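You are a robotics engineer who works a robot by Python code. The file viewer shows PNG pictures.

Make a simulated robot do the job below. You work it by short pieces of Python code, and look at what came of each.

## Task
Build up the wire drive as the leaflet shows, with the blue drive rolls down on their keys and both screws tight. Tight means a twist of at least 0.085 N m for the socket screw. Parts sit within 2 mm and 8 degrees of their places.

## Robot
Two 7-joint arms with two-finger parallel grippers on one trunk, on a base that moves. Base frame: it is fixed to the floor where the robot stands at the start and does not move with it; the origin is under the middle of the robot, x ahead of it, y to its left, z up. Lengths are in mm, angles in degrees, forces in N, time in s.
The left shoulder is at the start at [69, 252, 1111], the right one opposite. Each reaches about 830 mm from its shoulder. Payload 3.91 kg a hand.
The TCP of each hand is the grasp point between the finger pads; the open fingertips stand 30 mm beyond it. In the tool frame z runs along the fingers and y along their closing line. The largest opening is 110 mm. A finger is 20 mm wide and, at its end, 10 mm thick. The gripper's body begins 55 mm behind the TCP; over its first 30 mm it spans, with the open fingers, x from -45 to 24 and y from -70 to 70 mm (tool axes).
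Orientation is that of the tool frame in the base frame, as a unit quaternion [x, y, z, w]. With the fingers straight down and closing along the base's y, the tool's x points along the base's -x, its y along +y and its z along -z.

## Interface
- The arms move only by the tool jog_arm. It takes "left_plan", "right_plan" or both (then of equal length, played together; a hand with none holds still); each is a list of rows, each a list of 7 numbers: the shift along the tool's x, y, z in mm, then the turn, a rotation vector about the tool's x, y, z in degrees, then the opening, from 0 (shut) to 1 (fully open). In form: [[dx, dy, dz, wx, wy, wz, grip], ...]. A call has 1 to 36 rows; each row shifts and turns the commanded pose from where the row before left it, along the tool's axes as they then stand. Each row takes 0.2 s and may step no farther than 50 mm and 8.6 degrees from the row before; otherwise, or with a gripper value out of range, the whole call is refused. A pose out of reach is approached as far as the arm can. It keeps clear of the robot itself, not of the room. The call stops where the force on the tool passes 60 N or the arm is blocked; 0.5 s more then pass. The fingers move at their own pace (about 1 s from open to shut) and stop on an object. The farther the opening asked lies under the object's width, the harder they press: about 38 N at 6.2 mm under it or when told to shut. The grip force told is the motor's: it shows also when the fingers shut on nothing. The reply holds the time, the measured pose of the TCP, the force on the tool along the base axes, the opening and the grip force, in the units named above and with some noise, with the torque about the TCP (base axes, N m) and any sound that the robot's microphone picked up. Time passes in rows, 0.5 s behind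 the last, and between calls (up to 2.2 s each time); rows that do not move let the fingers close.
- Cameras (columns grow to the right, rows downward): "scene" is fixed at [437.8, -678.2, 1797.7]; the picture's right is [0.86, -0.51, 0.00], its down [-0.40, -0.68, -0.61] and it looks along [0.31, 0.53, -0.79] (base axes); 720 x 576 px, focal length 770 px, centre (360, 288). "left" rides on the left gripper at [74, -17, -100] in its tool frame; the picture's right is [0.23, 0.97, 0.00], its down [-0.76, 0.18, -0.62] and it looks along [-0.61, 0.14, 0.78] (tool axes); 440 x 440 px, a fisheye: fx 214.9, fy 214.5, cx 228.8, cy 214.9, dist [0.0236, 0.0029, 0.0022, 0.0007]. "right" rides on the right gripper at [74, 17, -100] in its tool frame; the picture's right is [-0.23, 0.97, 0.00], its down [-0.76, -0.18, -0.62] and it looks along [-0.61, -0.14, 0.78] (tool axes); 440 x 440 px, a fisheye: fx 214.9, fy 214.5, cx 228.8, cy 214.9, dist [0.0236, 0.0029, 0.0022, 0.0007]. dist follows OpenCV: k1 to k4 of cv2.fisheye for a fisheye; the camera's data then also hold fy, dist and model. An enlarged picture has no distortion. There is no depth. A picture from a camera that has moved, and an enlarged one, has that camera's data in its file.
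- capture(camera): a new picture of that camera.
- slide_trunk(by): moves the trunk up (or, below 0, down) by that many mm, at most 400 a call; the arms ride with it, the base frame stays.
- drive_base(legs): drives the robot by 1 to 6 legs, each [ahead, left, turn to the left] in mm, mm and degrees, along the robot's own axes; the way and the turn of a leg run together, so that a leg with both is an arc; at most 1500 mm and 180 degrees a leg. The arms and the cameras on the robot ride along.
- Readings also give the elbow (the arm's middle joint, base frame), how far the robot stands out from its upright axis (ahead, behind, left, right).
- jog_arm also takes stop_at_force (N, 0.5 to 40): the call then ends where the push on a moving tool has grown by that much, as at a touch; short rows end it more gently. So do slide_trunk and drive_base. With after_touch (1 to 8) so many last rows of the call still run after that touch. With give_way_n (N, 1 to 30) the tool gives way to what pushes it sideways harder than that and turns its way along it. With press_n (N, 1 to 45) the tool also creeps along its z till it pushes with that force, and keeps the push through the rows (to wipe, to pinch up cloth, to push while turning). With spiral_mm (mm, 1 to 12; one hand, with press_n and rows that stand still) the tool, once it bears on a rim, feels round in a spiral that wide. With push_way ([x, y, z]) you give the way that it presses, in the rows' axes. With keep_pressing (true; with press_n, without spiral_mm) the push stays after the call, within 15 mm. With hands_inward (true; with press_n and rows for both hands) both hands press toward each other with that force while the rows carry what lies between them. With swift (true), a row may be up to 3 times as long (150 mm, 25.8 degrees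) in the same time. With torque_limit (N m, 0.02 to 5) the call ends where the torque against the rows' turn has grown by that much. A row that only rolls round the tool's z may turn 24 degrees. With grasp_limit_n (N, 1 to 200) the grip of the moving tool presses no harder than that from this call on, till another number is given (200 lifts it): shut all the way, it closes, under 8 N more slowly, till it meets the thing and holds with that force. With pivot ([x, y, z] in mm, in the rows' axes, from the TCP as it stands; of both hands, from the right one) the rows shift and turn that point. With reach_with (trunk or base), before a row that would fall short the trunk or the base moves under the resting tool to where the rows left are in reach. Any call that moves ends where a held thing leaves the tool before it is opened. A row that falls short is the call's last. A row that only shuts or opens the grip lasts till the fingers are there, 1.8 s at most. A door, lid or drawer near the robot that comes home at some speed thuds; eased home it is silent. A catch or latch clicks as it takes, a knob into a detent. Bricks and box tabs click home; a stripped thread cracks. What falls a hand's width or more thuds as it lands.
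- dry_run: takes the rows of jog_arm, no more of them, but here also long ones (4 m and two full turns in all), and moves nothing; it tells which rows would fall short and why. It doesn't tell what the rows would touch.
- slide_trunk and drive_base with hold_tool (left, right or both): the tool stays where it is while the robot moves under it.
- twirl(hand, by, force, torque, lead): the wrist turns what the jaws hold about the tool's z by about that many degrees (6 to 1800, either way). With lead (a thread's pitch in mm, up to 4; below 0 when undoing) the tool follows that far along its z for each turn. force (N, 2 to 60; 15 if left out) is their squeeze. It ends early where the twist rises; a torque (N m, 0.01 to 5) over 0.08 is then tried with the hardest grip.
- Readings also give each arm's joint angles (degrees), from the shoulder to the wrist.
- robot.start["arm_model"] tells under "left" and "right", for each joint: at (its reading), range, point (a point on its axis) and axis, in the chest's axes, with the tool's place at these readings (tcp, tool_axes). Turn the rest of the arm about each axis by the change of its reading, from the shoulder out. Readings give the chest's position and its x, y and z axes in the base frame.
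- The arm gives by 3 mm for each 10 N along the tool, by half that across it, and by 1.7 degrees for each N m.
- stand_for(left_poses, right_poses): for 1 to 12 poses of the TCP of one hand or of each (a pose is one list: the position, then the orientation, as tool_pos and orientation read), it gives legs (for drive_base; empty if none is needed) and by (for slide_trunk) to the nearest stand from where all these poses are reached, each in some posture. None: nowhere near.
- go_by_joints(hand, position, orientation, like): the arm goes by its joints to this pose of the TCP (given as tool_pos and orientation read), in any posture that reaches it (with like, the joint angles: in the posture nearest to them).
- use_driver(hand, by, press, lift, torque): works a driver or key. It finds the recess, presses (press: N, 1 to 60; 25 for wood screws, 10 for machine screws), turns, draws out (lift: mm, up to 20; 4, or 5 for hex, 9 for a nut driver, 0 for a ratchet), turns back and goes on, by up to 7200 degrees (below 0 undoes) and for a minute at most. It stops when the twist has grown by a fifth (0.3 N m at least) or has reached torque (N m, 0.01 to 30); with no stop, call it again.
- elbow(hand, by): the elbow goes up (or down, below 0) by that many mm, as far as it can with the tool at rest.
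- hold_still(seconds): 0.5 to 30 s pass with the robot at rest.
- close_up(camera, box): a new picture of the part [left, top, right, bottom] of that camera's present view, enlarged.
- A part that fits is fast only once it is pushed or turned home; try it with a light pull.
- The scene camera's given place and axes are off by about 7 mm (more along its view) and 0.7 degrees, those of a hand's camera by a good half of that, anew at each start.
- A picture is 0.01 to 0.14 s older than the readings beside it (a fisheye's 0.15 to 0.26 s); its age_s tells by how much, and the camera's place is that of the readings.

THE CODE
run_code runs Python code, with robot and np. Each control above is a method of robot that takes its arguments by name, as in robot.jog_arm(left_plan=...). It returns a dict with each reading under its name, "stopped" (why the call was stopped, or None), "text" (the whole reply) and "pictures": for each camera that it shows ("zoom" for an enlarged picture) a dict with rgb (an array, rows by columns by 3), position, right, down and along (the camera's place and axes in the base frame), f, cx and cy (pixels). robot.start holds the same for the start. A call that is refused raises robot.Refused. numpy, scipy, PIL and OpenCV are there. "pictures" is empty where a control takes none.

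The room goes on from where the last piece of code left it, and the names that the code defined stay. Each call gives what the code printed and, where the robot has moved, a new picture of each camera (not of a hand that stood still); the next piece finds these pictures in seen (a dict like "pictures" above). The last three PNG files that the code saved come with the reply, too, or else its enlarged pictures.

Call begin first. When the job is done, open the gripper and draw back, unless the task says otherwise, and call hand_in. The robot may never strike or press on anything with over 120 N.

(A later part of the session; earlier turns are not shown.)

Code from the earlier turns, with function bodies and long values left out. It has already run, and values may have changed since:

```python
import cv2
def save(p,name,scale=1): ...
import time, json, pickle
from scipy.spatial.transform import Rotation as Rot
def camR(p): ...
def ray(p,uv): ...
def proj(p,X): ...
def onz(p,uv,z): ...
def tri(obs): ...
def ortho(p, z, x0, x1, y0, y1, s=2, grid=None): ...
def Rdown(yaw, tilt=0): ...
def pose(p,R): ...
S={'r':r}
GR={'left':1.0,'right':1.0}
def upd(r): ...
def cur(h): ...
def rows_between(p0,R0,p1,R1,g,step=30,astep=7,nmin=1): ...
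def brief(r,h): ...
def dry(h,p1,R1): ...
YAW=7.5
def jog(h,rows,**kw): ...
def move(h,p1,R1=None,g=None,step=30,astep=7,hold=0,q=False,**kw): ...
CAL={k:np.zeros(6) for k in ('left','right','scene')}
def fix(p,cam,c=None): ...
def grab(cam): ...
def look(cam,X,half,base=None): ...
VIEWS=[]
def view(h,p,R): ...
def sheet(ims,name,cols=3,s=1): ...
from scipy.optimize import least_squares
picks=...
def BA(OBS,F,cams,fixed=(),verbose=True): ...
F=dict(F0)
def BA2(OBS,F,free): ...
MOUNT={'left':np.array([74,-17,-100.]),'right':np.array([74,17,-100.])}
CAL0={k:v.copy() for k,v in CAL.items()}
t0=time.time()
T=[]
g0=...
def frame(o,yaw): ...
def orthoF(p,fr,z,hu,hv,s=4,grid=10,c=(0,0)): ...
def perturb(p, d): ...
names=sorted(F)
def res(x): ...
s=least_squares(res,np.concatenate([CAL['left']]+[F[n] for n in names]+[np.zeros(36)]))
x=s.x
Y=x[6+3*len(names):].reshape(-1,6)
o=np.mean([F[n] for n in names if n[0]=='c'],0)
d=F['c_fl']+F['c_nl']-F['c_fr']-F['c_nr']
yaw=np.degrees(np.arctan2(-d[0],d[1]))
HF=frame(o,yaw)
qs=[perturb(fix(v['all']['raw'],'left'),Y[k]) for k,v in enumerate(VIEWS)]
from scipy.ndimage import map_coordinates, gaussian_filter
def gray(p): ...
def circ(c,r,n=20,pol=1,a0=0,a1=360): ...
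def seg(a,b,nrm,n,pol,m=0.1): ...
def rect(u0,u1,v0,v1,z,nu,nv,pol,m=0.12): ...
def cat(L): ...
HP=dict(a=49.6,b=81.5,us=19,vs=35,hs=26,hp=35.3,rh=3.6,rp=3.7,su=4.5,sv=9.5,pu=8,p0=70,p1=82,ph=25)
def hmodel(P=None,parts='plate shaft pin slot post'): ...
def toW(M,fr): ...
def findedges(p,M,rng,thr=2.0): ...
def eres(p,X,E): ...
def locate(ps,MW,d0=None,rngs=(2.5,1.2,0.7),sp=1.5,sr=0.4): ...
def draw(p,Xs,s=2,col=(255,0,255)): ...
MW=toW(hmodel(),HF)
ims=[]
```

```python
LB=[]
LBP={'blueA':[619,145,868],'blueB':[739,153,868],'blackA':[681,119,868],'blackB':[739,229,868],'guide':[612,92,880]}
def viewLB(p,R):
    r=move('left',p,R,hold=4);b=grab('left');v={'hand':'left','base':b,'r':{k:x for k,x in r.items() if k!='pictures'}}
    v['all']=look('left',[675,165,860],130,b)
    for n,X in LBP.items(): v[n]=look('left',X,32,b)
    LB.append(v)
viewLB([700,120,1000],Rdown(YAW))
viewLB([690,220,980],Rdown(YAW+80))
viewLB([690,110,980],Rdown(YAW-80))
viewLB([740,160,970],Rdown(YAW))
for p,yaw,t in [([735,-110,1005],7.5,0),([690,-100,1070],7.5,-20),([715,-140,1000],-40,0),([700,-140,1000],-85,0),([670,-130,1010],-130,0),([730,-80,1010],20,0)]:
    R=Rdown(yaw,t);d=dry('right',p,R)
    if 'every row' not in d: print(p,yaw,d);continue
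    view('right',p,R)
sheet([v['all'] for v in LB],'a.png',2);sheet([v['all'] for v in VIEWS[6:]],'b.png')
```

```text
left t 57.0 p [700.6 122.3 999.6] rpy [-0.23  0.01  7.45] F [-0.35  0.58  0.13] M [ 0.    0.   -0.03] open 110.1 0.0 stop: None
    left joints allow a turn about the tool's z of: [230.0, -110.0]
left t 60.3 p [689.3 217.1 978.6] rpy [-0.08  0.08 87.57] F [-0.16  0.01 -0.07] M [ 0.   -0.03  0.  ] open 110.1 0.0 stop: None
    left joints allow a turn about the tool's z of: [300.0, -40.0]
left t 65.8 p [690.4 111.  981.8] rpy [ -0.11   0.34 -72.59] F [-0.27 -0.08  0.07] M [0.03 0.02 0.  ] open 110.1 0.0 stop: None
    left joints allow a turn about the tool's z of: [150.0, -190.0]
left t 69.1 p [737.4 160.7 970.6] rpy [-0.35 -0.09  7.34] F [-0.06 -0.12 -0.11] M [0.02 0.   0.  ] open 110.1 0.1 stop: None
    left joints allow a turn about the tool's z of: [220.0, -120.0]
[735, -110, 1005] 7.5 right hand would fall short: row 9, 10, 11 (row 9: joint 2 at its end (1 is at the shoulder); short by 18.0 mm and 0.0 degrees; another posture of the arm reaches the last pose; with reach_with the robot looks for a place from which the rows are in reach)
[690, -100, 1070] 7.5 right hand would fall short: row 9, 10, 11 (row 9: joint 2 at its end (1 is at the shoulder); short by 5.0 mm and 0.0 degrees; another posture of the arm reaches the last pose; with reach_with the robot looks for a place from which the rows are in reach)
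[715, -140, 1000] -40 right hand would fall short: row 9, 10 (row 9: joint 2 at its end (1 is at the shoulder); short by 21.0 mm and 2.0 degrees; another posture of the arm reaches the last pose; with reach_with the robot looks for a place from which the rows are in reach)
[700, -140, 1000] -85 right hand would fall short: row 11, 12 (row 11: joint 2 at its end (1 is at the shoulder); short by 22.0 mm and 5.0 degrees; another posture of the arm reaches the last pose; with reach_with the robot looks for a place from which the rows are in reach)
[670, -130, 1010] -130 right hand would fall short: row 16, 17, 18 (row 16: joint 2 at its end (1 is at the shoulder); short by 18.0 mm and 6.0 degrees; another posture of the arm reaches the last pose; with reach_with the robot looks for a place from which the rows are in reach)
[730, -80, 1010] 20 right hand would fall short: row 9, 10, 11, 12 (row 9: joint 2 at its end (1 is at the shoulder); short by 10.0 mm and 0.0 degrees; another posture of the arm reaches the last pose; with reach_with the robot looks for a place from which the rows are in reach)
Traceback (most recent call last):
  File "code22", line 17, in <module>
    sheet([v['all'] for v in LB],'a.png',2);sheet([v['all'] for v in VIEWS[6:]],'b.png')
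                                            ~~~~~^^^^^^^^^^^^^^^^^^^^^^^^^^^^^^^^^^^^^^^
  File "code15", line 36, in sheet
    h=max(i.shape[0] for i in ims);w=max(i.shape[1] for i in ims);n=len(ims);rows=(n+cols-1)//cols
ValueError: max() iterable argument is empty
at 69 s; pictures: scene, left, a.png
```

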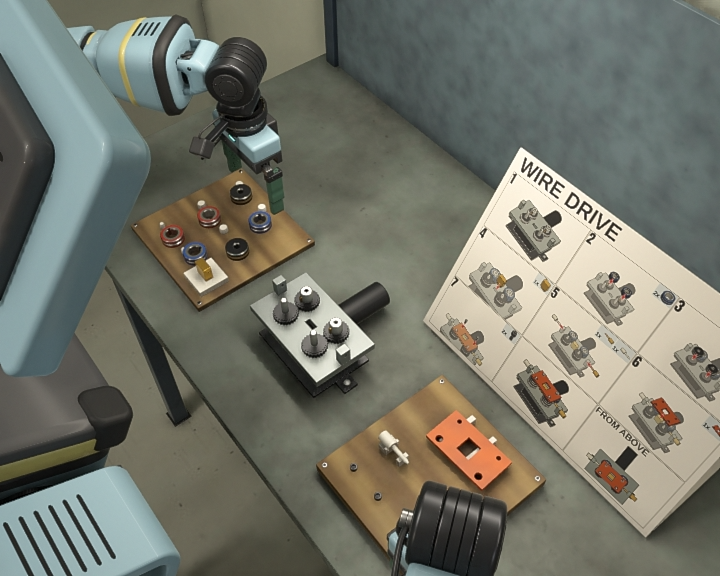

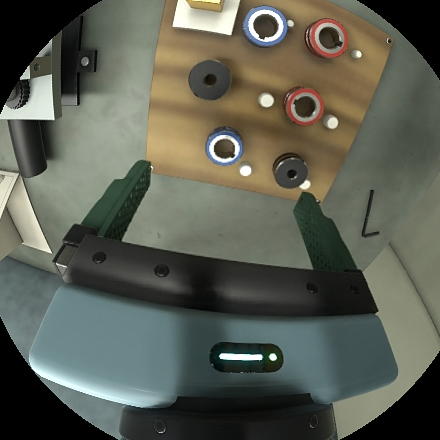

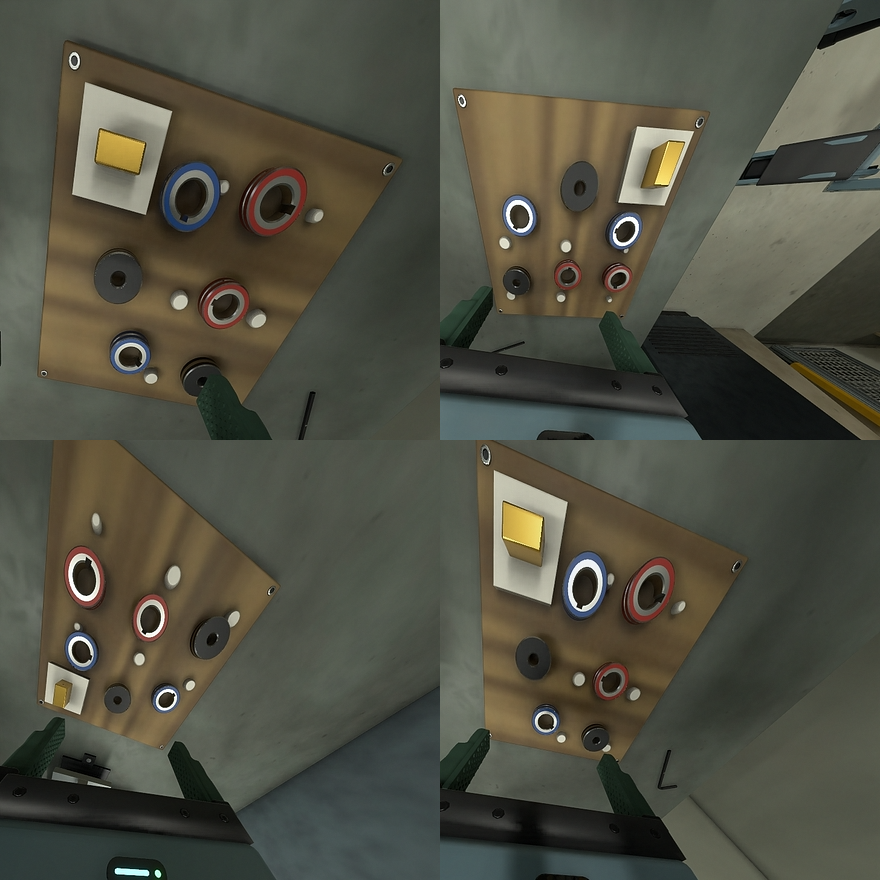

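```python
from scipy.sparse import lil_matrix
def tcp_prior(v):
    h=v['hand'];Rt=Rot.from_quat(v['r'][h+'_orientation']);raw=v['all']['raw']
    return np.array(v['r'][h+'_tool_pos'])+Rt.apply(MOUNT[h])-raw['position']
def joint(VS,cams,keys,fitframe=True,iters=3,sp=0.45,sr=0.12):
    global HF
    for it in range(iters):
        MW=toW(hmodel(),HF);Es=[]
        for v in VS:
            ps=[fix(v[k]['raw'],v['hand']) for k in ('all','L','R') if k in v]
            v['d'],v['m'],v['n']=locate(ps,MW,v.get('d'),rngs=(2.0,1.0) if it==0 else (1.0,))
            Es.append([findedges(perturb(p,v['d']),MW,2.0 if it==0 else 0.8) for p in ps])
        nc=6*len(cams);ng=nc+4+len(keys)
        def unpack(x):
            cal=dict(CAL);cal.update({c:x[6*i:6*i+6] for i,c in enumerate(cams)})
            fr=frame(x[nc:nc+3],x[nc+3]) if fitframe else HF
            P=dict(HP);P.update(dict(zip(keys,x[nc+4:ng])));return cal,fr,P,x[ng:].reshape(-1,6)
        def rob(e): return np.sign(e)*np.sqrt(2*np.log1p(e**2/2))
        sizes=[]
        def f(x):
            cal,fr,P,Y=unpack(x);X=toW(hmodel(P),fr)[0];out=[];sizes.clear()
            for v,E,y in zip(VS,Es,Y):
                ps=[perturb(fix(v[k]['raw'],v['hand'],cal[v['hand']]),y) for k in ('all','L','R') if k in v]
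                o=np.concatenate([rob(eres(p,X,e)/(0.12 if it else 0.4))*0.6 for p,e in zip(ps,E)]+[(y[:3]-tcp_prior(v)/2)/sp,y[3:]/sr]);out.append(o);sizes.append(len(o))
            return np.concatenate(out+[np.concatenate([cal[c][:3]/3,cal[c][3:]/0.4]) for c in cams]+[(x-x0)[nc:ng]*0.01])
        x0=np.concatenate([CAL[c] for c in cams]+[HF[0],[HF[1].as_euler('xyz',degrees=True)[2]],[HP[k] for k in keys]]+[v['d'] for v in VS])
        n=len(f(x0));Sp=lil_matrix((n,len(x0)));Sp[:,:ng]=1;a=0
        for i,s_ in enumerate(sizes):Sp[a:a+s_,ng+6*i:ng+6*i+6]=1;a+=s_
        from scipy.optimize._numdiff import approx_derivative,group_columns
        gs=group_columns(Sp)
        s=least_squares(f,x0,jac=lambda x:approx_derivative(f,x,method='2-point',abs_step=1e-4,sparsity=(Sp,gs)).toarray(),max_nfev=15)
        cal,HF,P,Y=unpack(s.x);CAL.update({c:cal[c].copy() for c in cams});HP.update(P)
        for v,y in zip(VS,Y):v['d']=y.copy()
    sd=np.sqrt(np.diag(np.linalg.inv(s.jac.T@s.jac)))
    print({c:CAL[c] for c in cams},sd[:nc]);print(HF[0],HF[1].as_euler('xyz',degrees=True),sd[nc:nc+4]);print({k:round(float(x),2) for k,x in HP.items()})
    for v in VS:print(v['d'],tcp_prior(v),round(v['m'],3),v['n'])
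TV=[{'hand':'left','all':z,'r':r} for d,r,z in T]
HP['ph']=27;HP['p0']=68.5;HP['p1']=80.5
t0=time.time();joint(VIEWS+TV,['left'],list(HP));print(time.time()-t0)
MW=toW(hmodel(),HF)
sheet([draw(perturb(fix(v['L']['raw'],'left'),v['d']),MW[0],1) for v in VIEWS],'a.png',3)
```

```text
{'left': array([ 0.8 , -2.69, -2.65, -0.24,  0.15,  0.26])} [0.3  0.93 1.35 0.04 0.15 0.18]
[698.11 -95.23 909.36] [0.   0.   7.55] [0.23 0.22 1.33 0.23]
{'a': 49.4, 'b': 80.92, 'us': 18.63, 'vs': 34.73, 'hs': 26.85, 'hp': 35.38, 'rh': 3.6, 'rp': 3.3, 'su': 4.54, 'sv': 9.34, 'pu': 7.41, 'p0': 69.87, 'p1': 80.87, 'ph': 25.97}
[ 0.2   0.92  0.49 -0.01 -0.   -0.08] [-0.27  1.65  0.2 ] 0.077 307
[-0.37  0.27 -0.14 -0.1  -0.08  0.04] [ 0.23  0.94 -1.11] 0.083 322
[-0.13  1.12 -0.46 -0.25 -0.28  0.18] [-0.94  0.92  0.84] 0.13 289
[ 0.35  0.02 -0.47  0.03 -0.02 -0.11] [ 0.44  0.85 -1.52] 0.071 333
[ 0.06  0.66  0.77  0.09 -0.05 -0.1 ] [-0.14  0.5   0.19] 0.071 302
[ 0.41  0.76  1.4   0.39 -0.33 -0.14] [0.04 1.64 0.6 ] 0.093 300
[-0.28  1.22  0.35  0.05 -0.01 -0.02] [-0.48  1.88  0.42] 0.047 147
[ 0.44  0.42 -1.04  0.02 -0.09  0.07] [-0.88  0.88 -0.28] 0.044 148
[-0.25 -0.31  0.08 -0.06 -0.04  0.03] [-0.08  0.88  0.22] 0.054 146
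[-0.09  0.36 -0.51  0.04 -0.02 -0.02] [ 0.42  1.88 -1.28] 0.052 154
[-0.11  1.36  0.73 -0.02 -0.06  0.01] [-0.38  2.58  1.32] 0.048 139
[-0.22  0.64  0.4  -0.    0.   -0.01] [-0.18  0.98  0.32] 0.055 154
[-1.14  0.45 -0.57  0.02 -0.04  0.03] [-2.48  0.48 -0.78] 0.041 146
[ 0.59  1.44 -0.43 -0.08 -0.02  0.06] [0.72 3.48 0.22] 0.045 145
[-0.75  1.6   0.1   0.02 -0.06  0.05] [-0.98  1.78  0.02] 0.045 148
[-0.83  1.22  0.02  0.02 -0.06  0.02] [-0.98  1.78  0.02] 0.053 143
[-0.88  0.68  0.2   0.03 -0.1   0.05] [-0.88  1.98  0.22] 0.05 150
[ 0.02  0.65 -1.44 -0.   -0.09 -0.05] [ 0.02  1.08 -0.88] 0.061 146
[-0.6  -0.19 -0.42 -0.01 -0.06 -0.05] [-0.68  0.18 -0.68] 0.051 151
5.928614854812622
at 69 s; pictures: a.png
```

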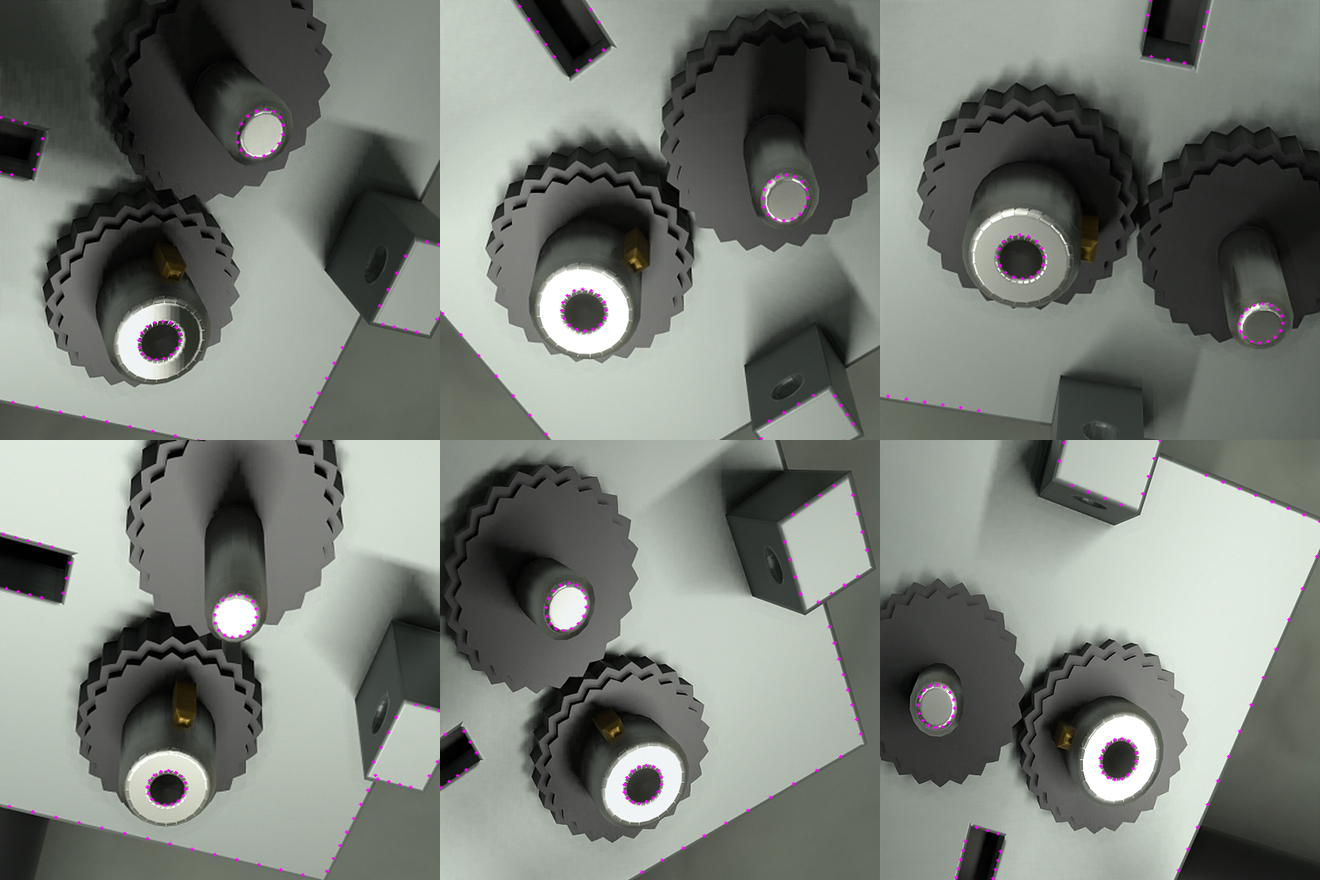

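```python
def toolpose(p,h):
    # true tool pose from a located (corrected) picture
    c=CAL[h];M2=camR(p);M=M2@Rot.from_rotvec(np.radians(c[3:])).as_matrix().T
    pos=p['position']-M@c[:3];Rt=Rot.from_matrix(M@CAMM[h].T)
    return pos-Rt.apply(MOUNT[h]),Rt
def nominal(s):
    al=np.array([-74,17*s,100.]);al=al/np.linalg.norm(al);return al
CAMM={}
Ms=[Rot.from_matrix(Rot.from_quat(v['r']['left_orientation']).as_matrix().T@camR(v['all']['raw'])) for v in VIEWS+LB+TV]
CAMM['left']=Rot.concatenate(Ms).mean().as_matrix();print(CAMM['left'].T.round(4).tolist())
print(np.std([np.degrees((Rot.from_matrix(CAMM['left']).inv()*m).as_rotvec()) for m in Ms],0))
Dm=np.diag([1,-1,1.]);CAMM['right']=Dm@CAMM['left']@np.diag([-1,1,1.]);print(CAMM['right'].T)
c=np.zeros(3)
for (d,r,z),v in zip(T,TV):
    c=c+Rdown(YAW).apply(d);p,R=toolpose(perturb(fix(z['raw'],'left'),v['d']),'left')
    Rt=Rot.from_quat(r['left_orientation'])
    print(d,p-c,np.array(r['left_tool_pos'])-p,z['raw']['position']-Rt.apply(MOUNT['left'])-p)
```

```text
[[0.2273, 0.9738, 0.0004], [-0.7612, 0.1779, -0.6236], [-0.6074, 0.1415, 0.7817]]
[0.06 0.06 0.07]
[[-0.23  0.97 -0.  ]
 [-0.76 -0.18 -0.62]
 [-0.61 -0.14  0.78]]
(0, 0, 0) [ 734.18  -94.82 1000.07] [-0.38  0.62 -0.07] [ 0.1  -1.26 -0.49]
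(3, 0, 0) [ 734.04  -95.07 1000.55] [-1.47  0.46  0.65] [-0.59 -0.41  0.93]
(-3, 0, 0) [ 733.97  -95.54 1000.84] [0.03 1.24 0.06] [ 0.11  0.36 -0.17]
(0, 3, 0) [ 734.2   -94.88 1000.83] [ 0.39  1.61 -0.83] [-0.03 -0.27  0.45]
(0, -3, 0) [ 734.3   -94.21 1000.8 ] [-0.4   1.21  0.5 ] [-0.02 -1.37 -0.82]
(0, 0, -3) [ 734.29  -94.19 1001.38] [-0.09  0.29 -0.18] [ 0.1  -0.69 -0.51]
(0, 0, 3) [ 734.3   -94.19 1000.94] [-1.5  -0.01 -0.34] [ 0.98 -0.49  0.44]
(0, 30, 0) [ 736.61  -94.85 1002.05] [0.01 2.01 0.55] [-0.71 -1.47  0.33]
(0, -30, 0) [ 735.61  -94.9  1002.28] [-0.31  0.   -0.18] [ 0.68 -1.77 -0.2 ]
(0, 0, 0) [ 735.55  -95.05 1002.2 ] [-0.25  0.45 -0.1 ] [ 0.74 -1.33 -0.12]
(0.5, 0, 0) [ 735.22  -94.25 1002.26] [-0.12  1.31 -0.06] [ 0.76 -0.67 -0.29]
(0.5, 0, 0) [ 735.24  -95.09 1002.28] [-0.05  0.42  0.52] [-0.07 -0.65  1.4 ]
(-1, 0, 0) [ 734.76  -94.38 1000.82] [-0.16  0.38 -0.32] [0.53 0.2  0.36]
at 69 s; pictures: none, as the robot has not moved
```

```python
def grip(h,mm,hold=2,**kw):
    g=float(np.clip(mm/110,0,1));r=jog(h,[[0,0,0,0,0,0,g]]*(1+hold),**kw);brief(r,h);return r
def intool(p,h):
    # picture with its camera given in the tool frame
    q=dict(p['raw']);q['position']=MOUNT[h];q['right'],q['down'],q['along']=CAMM[h].T
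    q=fix(q,h);q['raw']=p['raw'];return q
def fingerpts(w):
    L=[]
    for s in (1,-1):
        y=s*w/2
        L+=[seg([-10,y,30],[10,y,30],[0,0,1],11,0,0),seg([10,y,30],[10,y,-20],[1,0,0],11,0,0),seg([-10,y,30],[-10,y,-20],[1,0,0],11,0,0),seg([10,y,30],[10,y+s*10,30],[1,0,0],6,0,0)]
    return cat(L)[0]
FI=[]
for w in (40,12):
    r=grip('left',w,4);z=fix(robot.close_up(camera='left',box=[170,140,290,260])['pictures']['zoom'],'left');FI.append((r['left_opening'],z))
sheet([draw(intool(z,'left'),fingerpts(w),2) for w,z in FI],'a.png',2)
r=grip('left',110,4)
BF=frame([675,165,0],7.55)
sheet([orthoF(fix(v['all']['raw'],'left'),BF,872,110,110,3,20) for v in LB],'b.png',2)
```

```text
left t 70.9 p [737.4 160.7 970.7] rpy [-0.35 -0.09  7.34] F [0.08 0.06 0.02] M [-0.01  0.   -0.01] open 39.9 0.1 stop: None
    left joints allow a turn about the tool's z of: [220.0, -120.0]
left t 72.5 p [737.4 160.7 970.7] rpy [-0.35 -0.09  7.34] F [-0.04  0.16 -0.01] M [-0.01  0.02  0.01] open 12.0 0.1 stop: None
    left joints allow a turn about the tool's z of: [220.0, -120.0]
left t 74.5 p [737.4 160.7 970.6] rpy [-0.35 -0.09  7.34] F [-0.12  0.14 -0.1 ] M [ 0.   -0.01  0.01] open 109.7 0.0 stop: None
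    left joints allow a turn about the tool's z of: [220.0, -120.0]
at 75 s; pictures: scene, a.png, b.png
```

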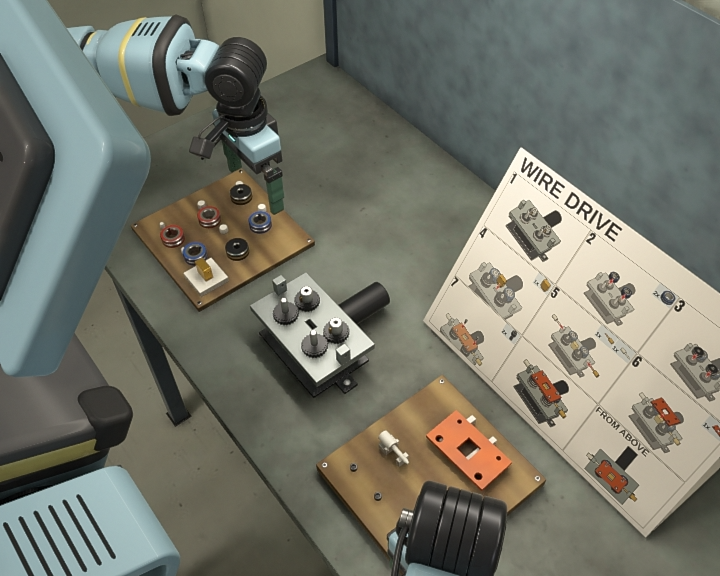

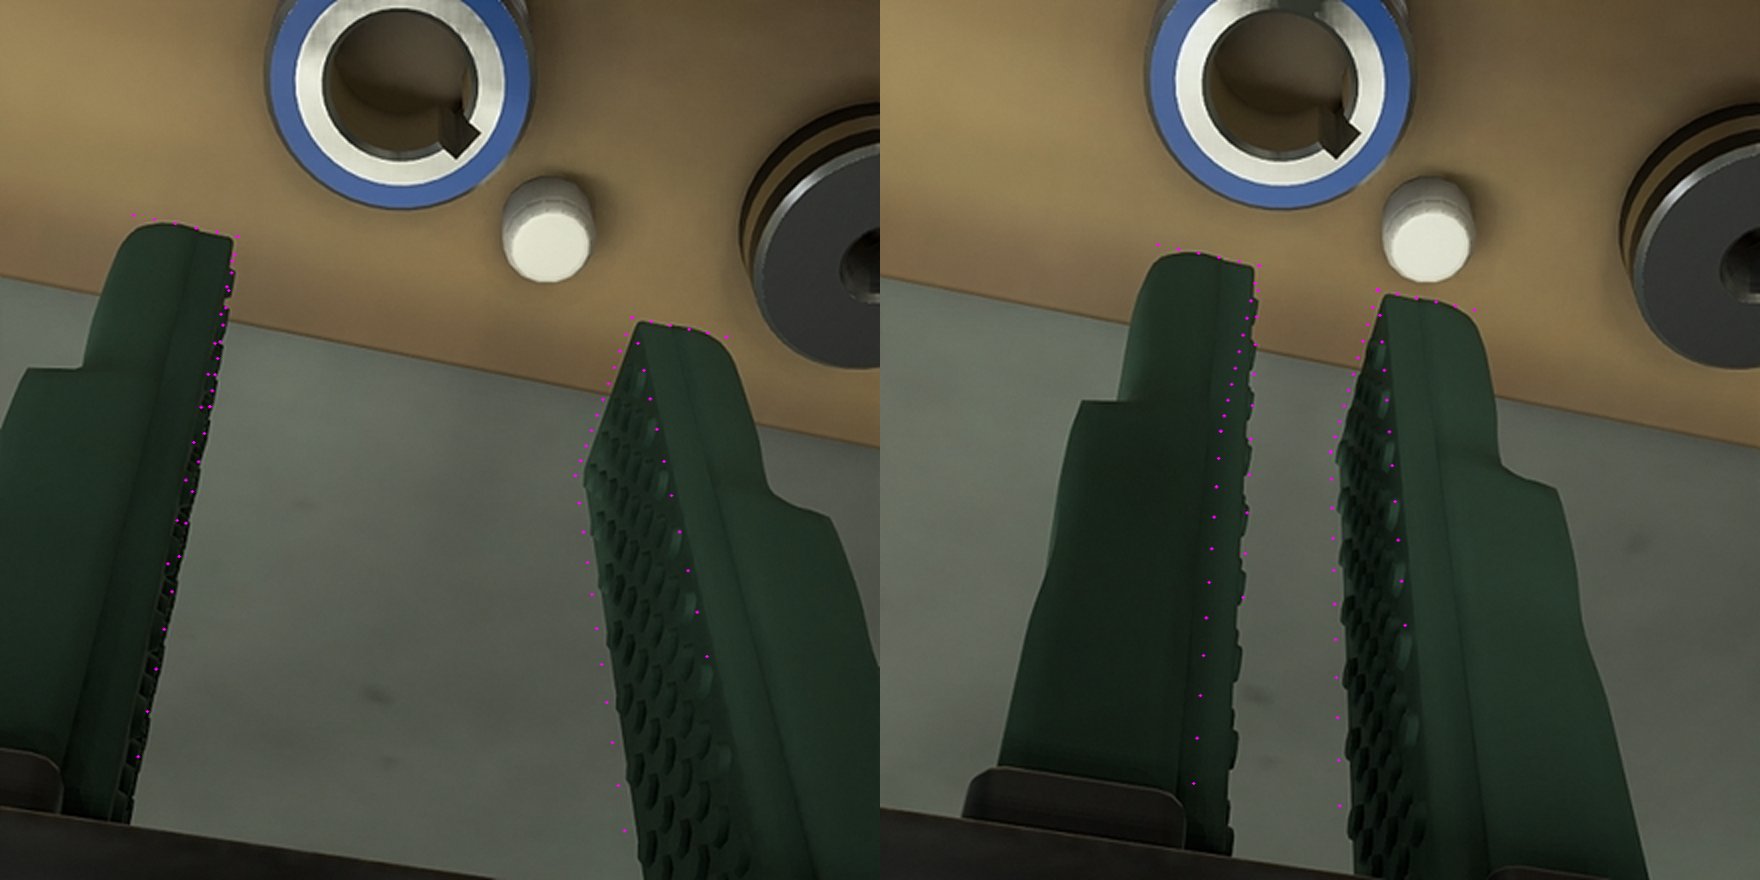

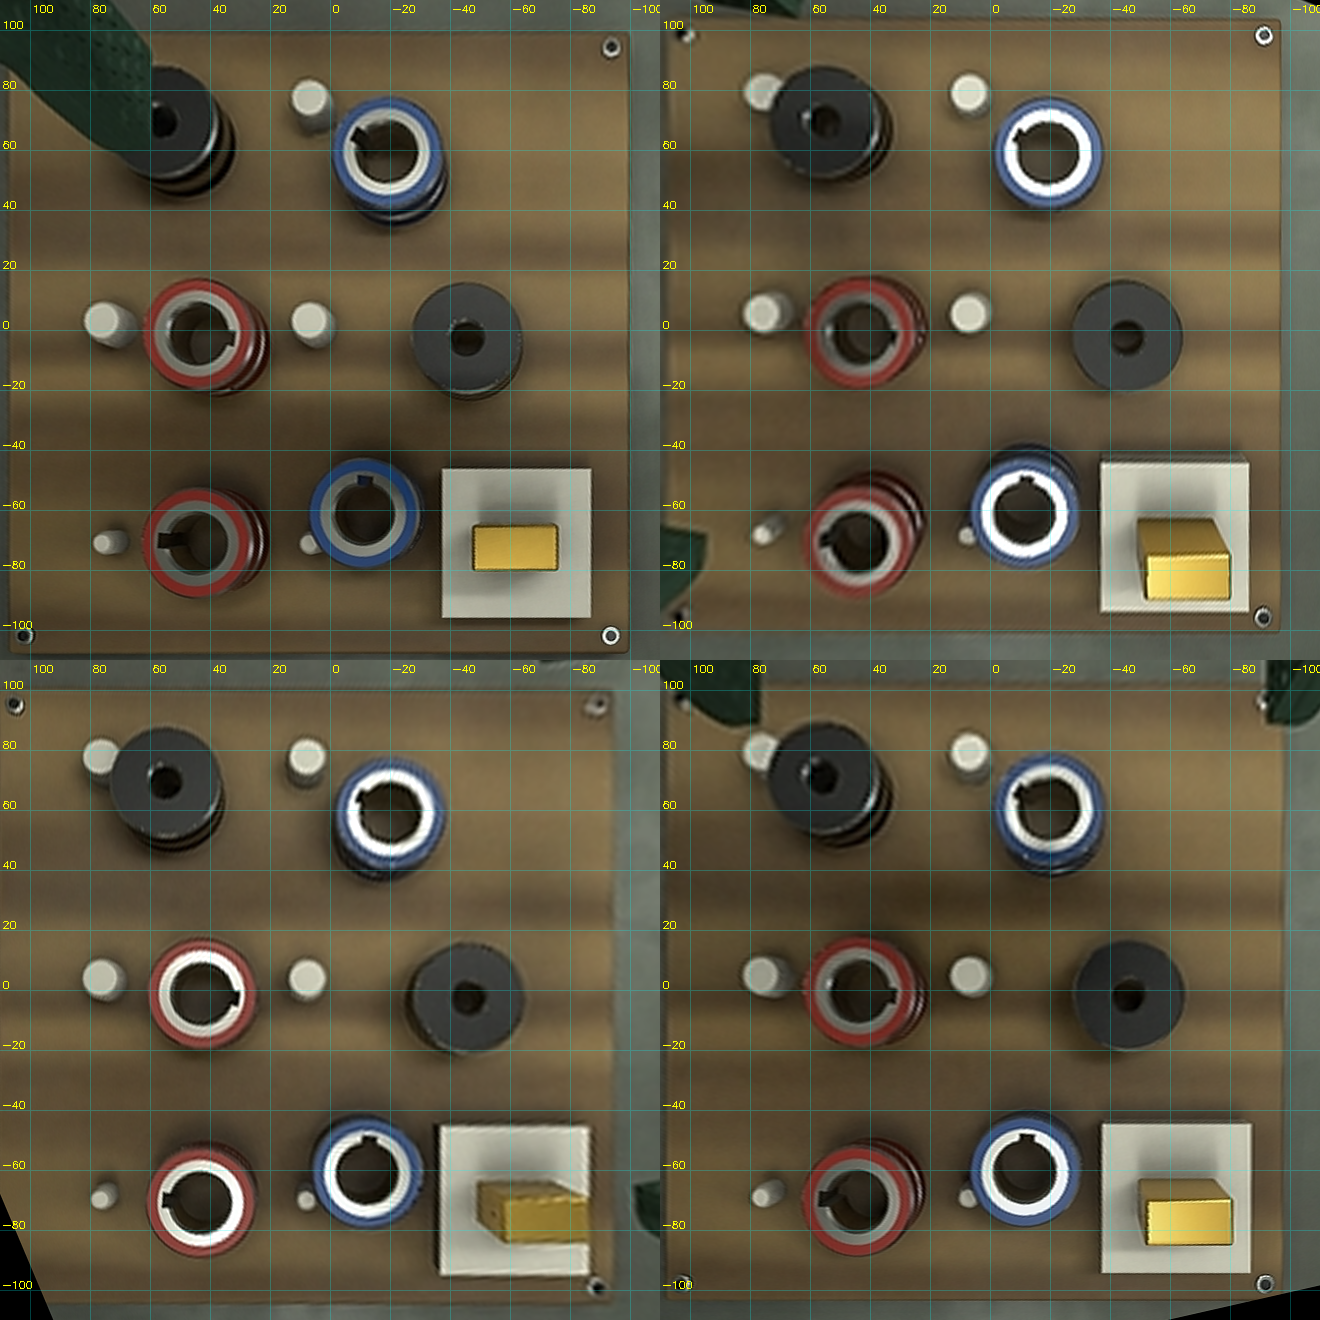

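```python
def triO(pics,fr,z,hu,hv,s,pts,c=(0,0)):
    A=np.zeros((3,3));b=np.zeros(3);L=[]
    for p,xy in zip(pics,pts):
        if xy is None:continue
        x=xy[0]%int(2*hv*s);y=xy[1]%int(2*hu*s)
        X=fr[0]+fr[1].apply([c[0]+hu-y/s,c[1]+hv-x/s,z]);o=p['position'];d=(X-o)/np.linalg.norm(X-o)
        M=np.eye(3)-np.outer(d,d);A+=M;b+=M@o;L.append((o,M))
    X=np.linalg.solve(A,b);return fr[1].inv().apply(X-fr[0]),np.array([np.linalg.norm(M@(X-o)) for o,M in L])
pl=[fix(v['all']['raw'],'left') for v in LB]
for n,pts in dict(blueA=[(364,513),(1025,511),(367,1173),(1026,1170)],blueB=[(387,152),(1048,153),(390,812),(1050,809)],blackA=[(467,339),(1127,337),(469,998),(1129,995)],blackB=[None,(826,122),(165,782),(822,777)],
  peg=[(309,320),(969,313),(307,978),(970,975)],pegs=[(107,543),(762,534),(101,1196),(761,1196)],screw=[(611,635),(1263,617),(597,1287),(1265,1284)],hold=[(442,469),(1101,462),(441,1126),(1102,1124)],gtop=[(515,547),(1188,576),(548,1222),(1190,1222)]).items():
    print(n,triO(pl,BF,872,110,110,3,pts))
ims=[]
for k,s_ in (('L',1),('R',-1)):
    for i in (0,2,3,5):
        v=VIEWS[i];ims.append(orthoF(perturb(fix(v[k]['raw'],'left'),v['d']),HF,19,16,16,12,4,(14,s_*34.73)))
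sheet(ims,'a.png',4)
```

```text
blueA (array([-60.55, -11.84, 872.2 ]), array([0.63, 0.33, 0.6 , 0.61]))
blueB (array([ 58.75, -19.66, 874.07]), array([0.52, 0.23, 0.21, 0.88]))
blackA (array([ -2.42, -45.99, 872.02]), array([0.66, 0.33, 0.42, 0.82]))
blackB (array([ 69.07,  54.43, 874.21]), array([0.64, 0.67, 0.97]))
peg (array([  4.95,   7.8 , 867.58]), array([0.71, 0.29, 0.49, 0.59]))
pegs (array([-70.63,  78.84, 865.69]), array([0.91, 0.4 , 0.82, 0.9 ]))
screw (array([-103.98,  -95.54,  858.16]), array([0.32, 0.45, 0.31, 0.37]))
hold (array([-45.57, -37.33, 868.41]), array([0.71, 0.4 , 0.57, 0.4 ]))
gtop (array([-70.67, -62.42, 894.89]), array([0.53, 0.65, 0.82, 0.49]))
at 75 s; pictures: a.png
```

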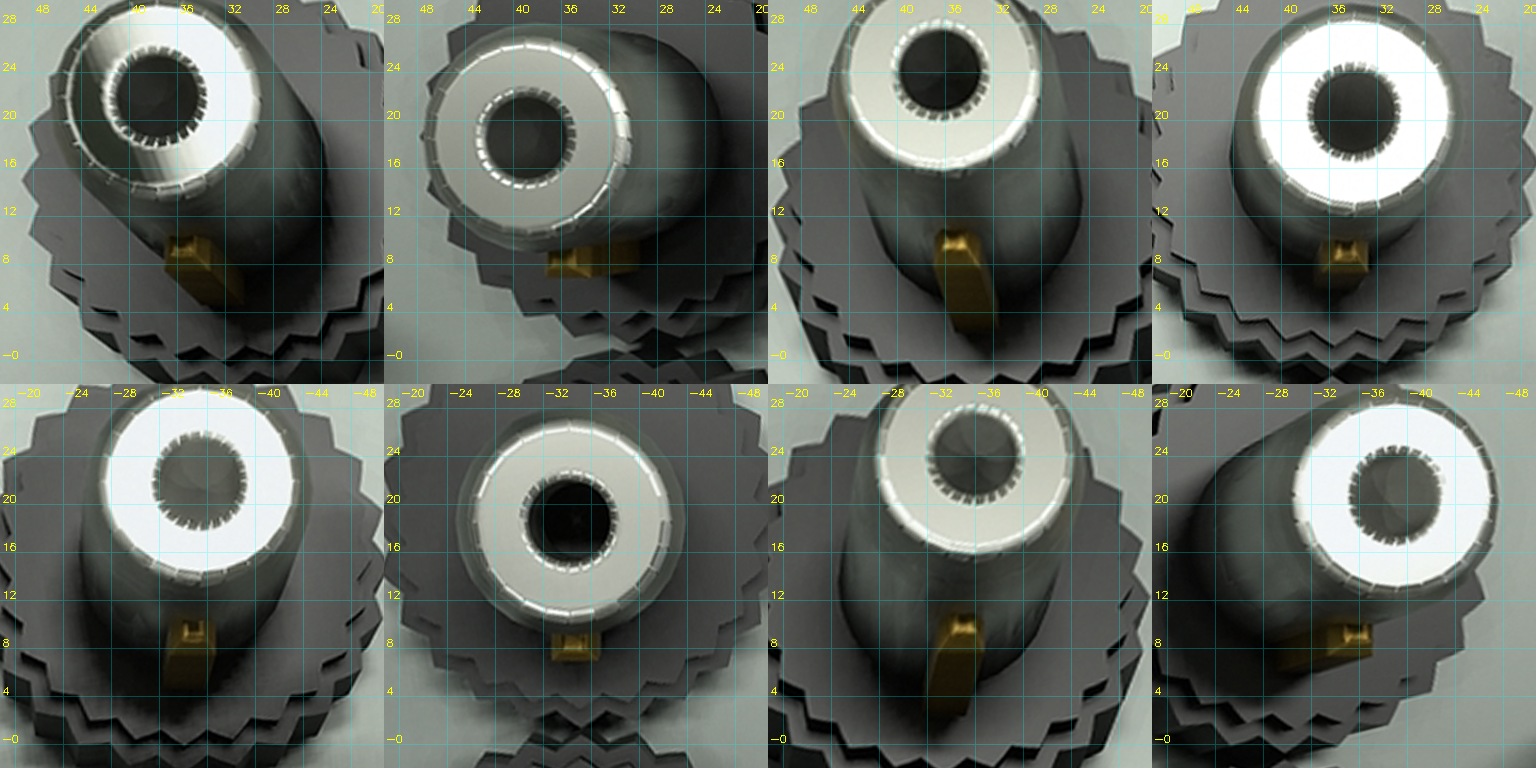

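```python
def est(h):
    r=S['r'];p=np.array(r[h+'_tool_pos'],float);R=Rot.from_quat(r[h+'_orientation'])
    pic=r.get('pictures',{}).get(h)
    if pic is None: pic=robot.capture(camera=h)['pictures'][h]
    R2=Rot.from_matrix(camR(pic)@CAMM[h].T)
    R=Rot.concatenate([R,R2,R2]).mean()
    return (p+np.array(pic['position'])-R.apply(MOUNT[h]))/2,R
cur=est
def W(fr,u,v,z): return fr[0]+fr[1].apply([u,v,z])
def inF(fr,X): return fr[1].inv().apply(np.array(X)-fr[0])
def Rh(psi,tilt=0): return Rdown(7.55+psi,tilt)
def see(h,X,half):
    # enlarged picture, its place averaged with the tool reading
    z=look(h,X,half);r=S['r']
    d=np.array(r[h+'_tool_pos'])+Rot.from_quat(r[h+'_orientation']).apply(MOUNT[h])-z['raw']['position']
    return perturb(z,np.r_[d/2,0,0,0])
GR['left']=54/110
r=move('left',W(BF,58.8,-19.3,940),Rh(-120),hold=3)
z=see('left',W(BF,58.8,-19.3,873),40)
sheet([z['rgb'],orthoF(z,BF,873,22,22,10,5,(60,-20))],'a.png',2,1.5)
```

```text
left t 78.8 p [737.5 154.8 940.2] rpy [  -0.03    0.16 -112.43] F [-0.11  0.06 -0.04] M [0.03 0.03 0.01] open 53.9 0.0 stop: None
    left joints allow a turn about the tool's z of: [100.0, -240.0]
at 79 s; pictures: scene, left, a.png
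```

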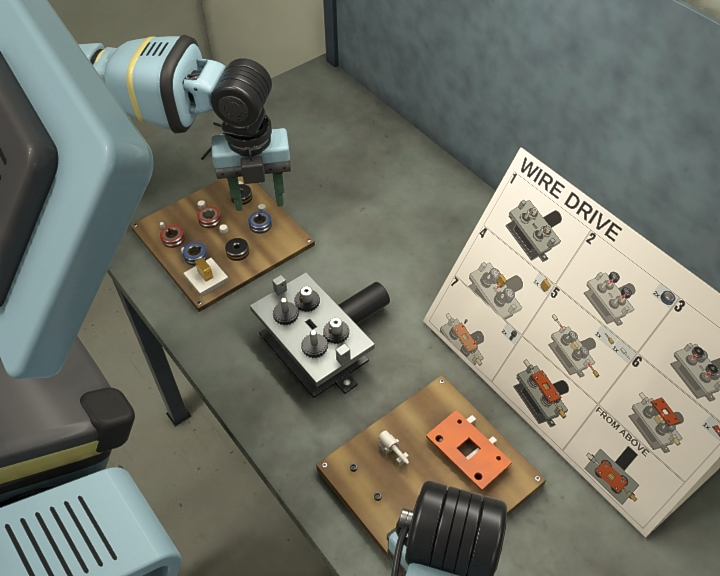

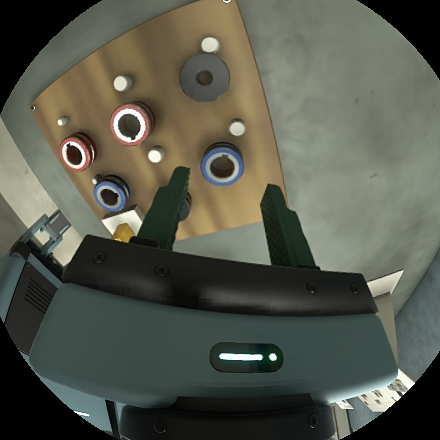

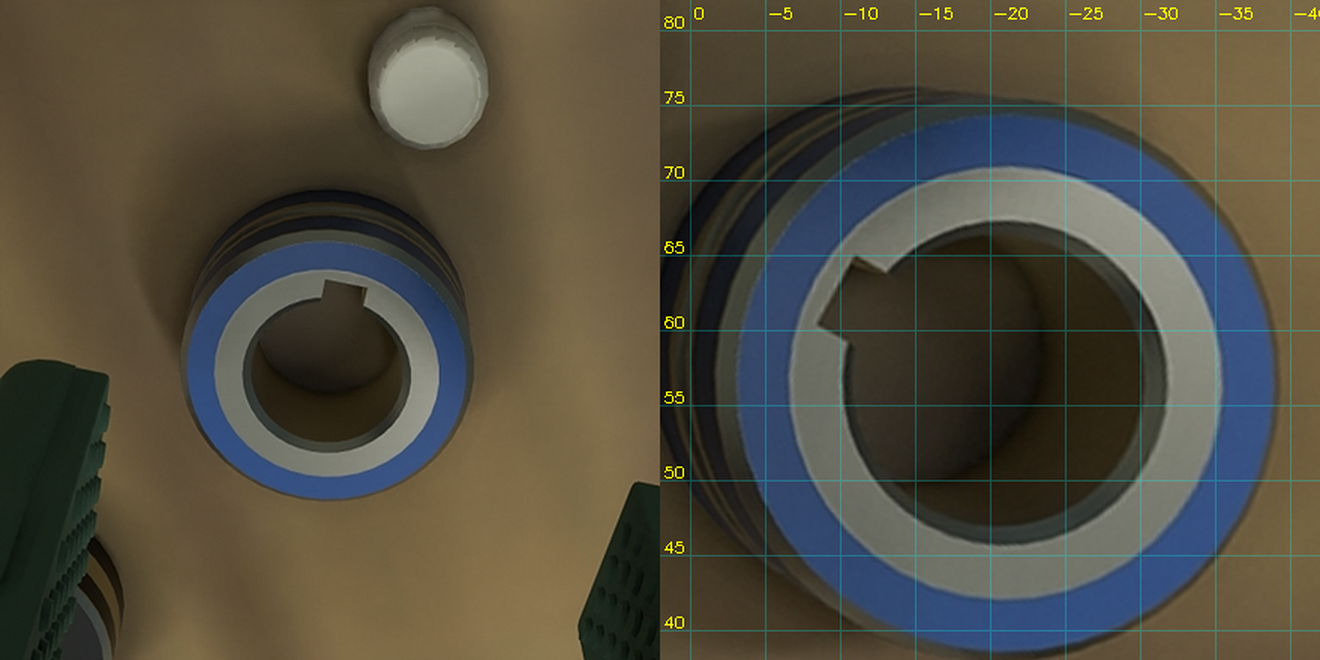

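```python
def fitmodel(ps,fn,x0,rngs=(2.0,1.0,0.5),prior=None,thr=2.0):
    x=np.array(x0,float);x0=x.copy()
    for rng in rngs:
        M=fn(x);Es=[findedges(p,M,rng,thr) for p in ps]
        def f(x):
            X=fn(x)[0];return np.concatenate([eres(p,X,E)/0.1 for p,E in zip(ps,Es)]+[(x-x0)/(np.array(prior) if prior is not None else 30)])
        s=least_squares(f,x,loss='cauchy',f_scale=max(1.0,rng*3));x=s.x
    e=s.fun[:-len(x)]*0.1
    return x,round(float(np.median(np.abs(e))),3),len(e)
def bluefn(x,R=Rot.identity()):
    M=cat([circ([0,0,0],x[3],60,-1),circ([0,0,0],x[4],60,1)])
    return toW(M,(np.array(x[:3]),R))
x,m,n=fitmodel([z],bluefn,[*W(BF,56.5,-21,873),14.4,10.8],prior=[30,30,.01,3,3]);print(inF(BF,x[:3]),x[3:],m,n)
zs=[z]
for i,v in enumerate(LB):
    p=perturb(fix(v['blueB']['raw'],'left'),np.r_[tcp_prior(v)/2,0,0,0])
    x,m,n=fitmodel([p],bluefn,[*W(BF,59,-19,873),14.4,10.8],prior=[30,30,.01,3,3]);print(inF(BF,x[:3]),x[3:],m,n,inF(BF,p['position']))
r=move('left',W(BF,57.5,-20.3,914),Rh(-120),hold=3)
z=see('left',W(BF,57.5,-20.3,873),32)
x,m,n=fitmodel([z],bluefn,[*W(BF,56.5,-21,873),14.4,10.8],prior=[30,30,.01,3,3]);print(inF(BF,x[:3]),x[3:],m,n,inF(BF,z['position']),inF(BF,est('left')[0]))
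sheet([draw(z,bluefn(x)[0],2)],'a.png')
```

```text
[ 56.51 -20.98 873.  ] [14.42 10.81] 0.01 113
[ 59.88 -17.25 873.  ] [14.31 10.71] 0.012 116 [ -58.45  -63.56 1099.78]
[ 58.23 -18.84 873.  ] [14.26 10.66] 0.011 114 [  24.87  -30.02 1078.47]
[ 59.95 -18.99 873.  ] [14.29 10.7 ] 0.011 116 [ -21.98   16.43 1082.06]
[ 60.07 -17.5  873.  ] [14.35 10.75] 0.012 115 [ -16.26  -30.35 1071.02]
left t 79.7 p [734.1 154.5 916.4] rpy [  -0.13   -0.19 -112.43] F [ 0.06 -0.37 -0.23] M [-0.01 -0.01 -0.04] open 53.9 0.0 stop: None
    left joints allow a turn about the tool's z of: [100.0, -240.0]
[ 56.82 -21.29 873.  ] [14.51 10.88] 0.01 110 [  81.33   56.74 1015.82] [ 56.9  -19.4  915.65]
at 80 s; pictures: scene, left, a.png
```

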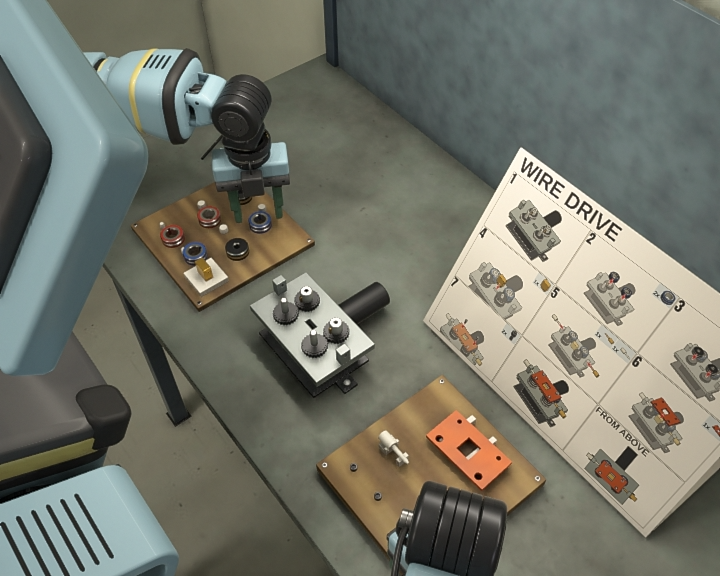

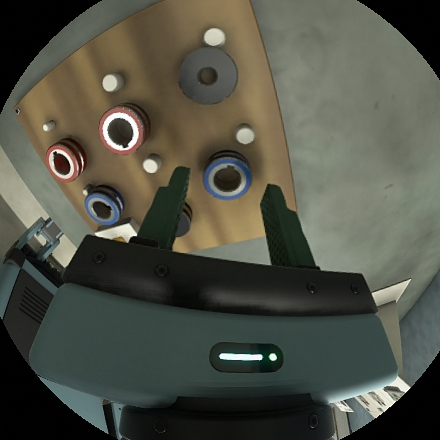

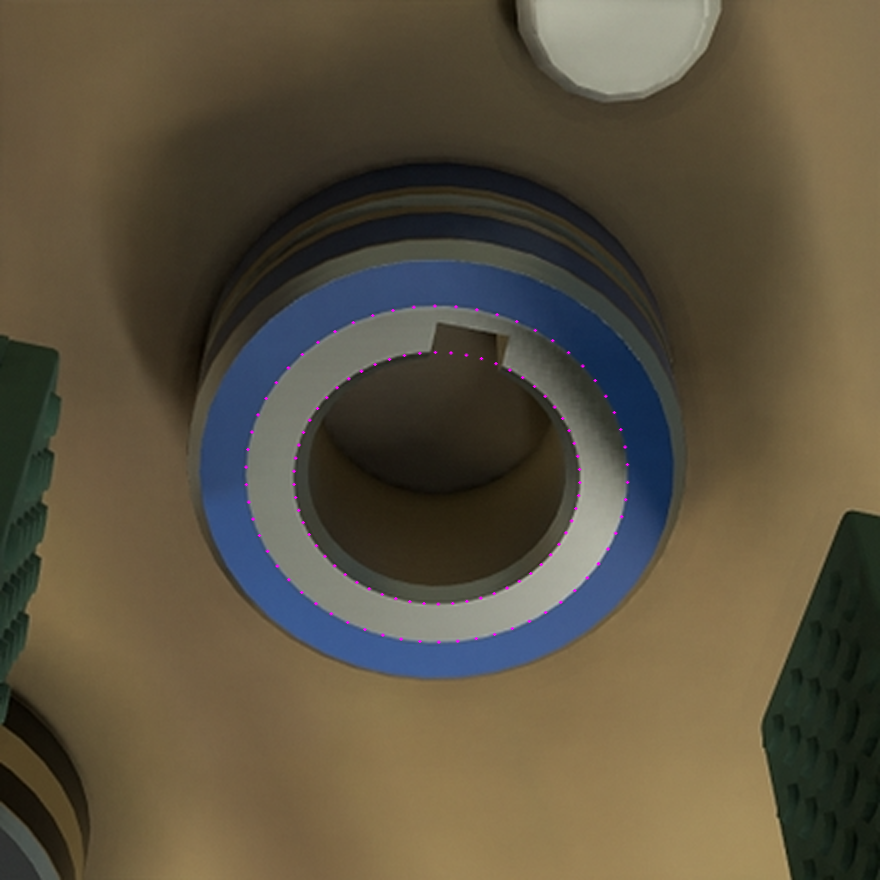

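```python
RT=Rot.from_quat([0,1,0,0])   # upright thing seen in tool axes
def toolpic(h,X,half):
    b=grab(h);bt=intool(b,h)
    z=look(h,X,half,bt);return intool(z,h)
def blue_in_tool(h,guess,half=30,rngs=(3,1.5,0.6,0.3)):
    z=toolpic(h,guess,half)
    fn=lambda x:bluefn([*x[:3],14.0,10.5],Rot.from_rotvec(np.radians([x[3],x[4],0]))*RT)
    x,m,n=fitmodel([z],fn,[*guess,0,0],rngs,prior=[30,30,30,2,2]);print('roll in tool',x,m,n)
    return x,z,fn
def rel(h,d,w=(0,0,0),g=None,step=10,hold=3,q=False,**kw):
    g=GR[h] if g is None else g
    rows=rows_between(np.zeros(3),Rot.identity(),np.array(d,float),Rot.from_rotvec(np.radians(w)),g,step,6)+[[0,0,0,0,0,0,float(g)]]*hold
    r=jog(h,rows,**kw)
    if not q:brief(r,h)
    return r
x,z,fn=blue_in_tool('left',[0,0,38])
rel('left',[x[0],x[1],0])
r=rel('left',[0,0,x[2]-19],step=4,stop_at_force=5)
x,z,fn=blue_in_tool('left',[0,0,19])
sheet([draw(z,fn(x)[0],2)],'a.png')
```

```text
roll in tool [ 1.15  0.29 37.71 -0.12 -0.04] 0.01 110
left t 80.6 p [734.9 153.7 915. ] rpy [  -0.13   -0.19 -112.43] F [ 0.02 -0.14  0.05] M [ 0.02  0.   -0.01] open 53.9 0.1 stop: None
    left joints allow a turn about the tool's z of: [100.0, -240.0]
left t 82.4 p [735.3 153.7 895.7] rpy [  -0.13   -0.19 -112.43] F [-0.04 -0.06 -0.09] M [0. 0. 0.] open 53.9 0.0 stop: None
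    left joints allow a turn about the tool's z of: [100.0, -240.0]
roll in tool [ 0.14 -0.99 18.5  -0.16  0.02] 0.01 115
at 82 s; pictures: scene, left, a.png
```

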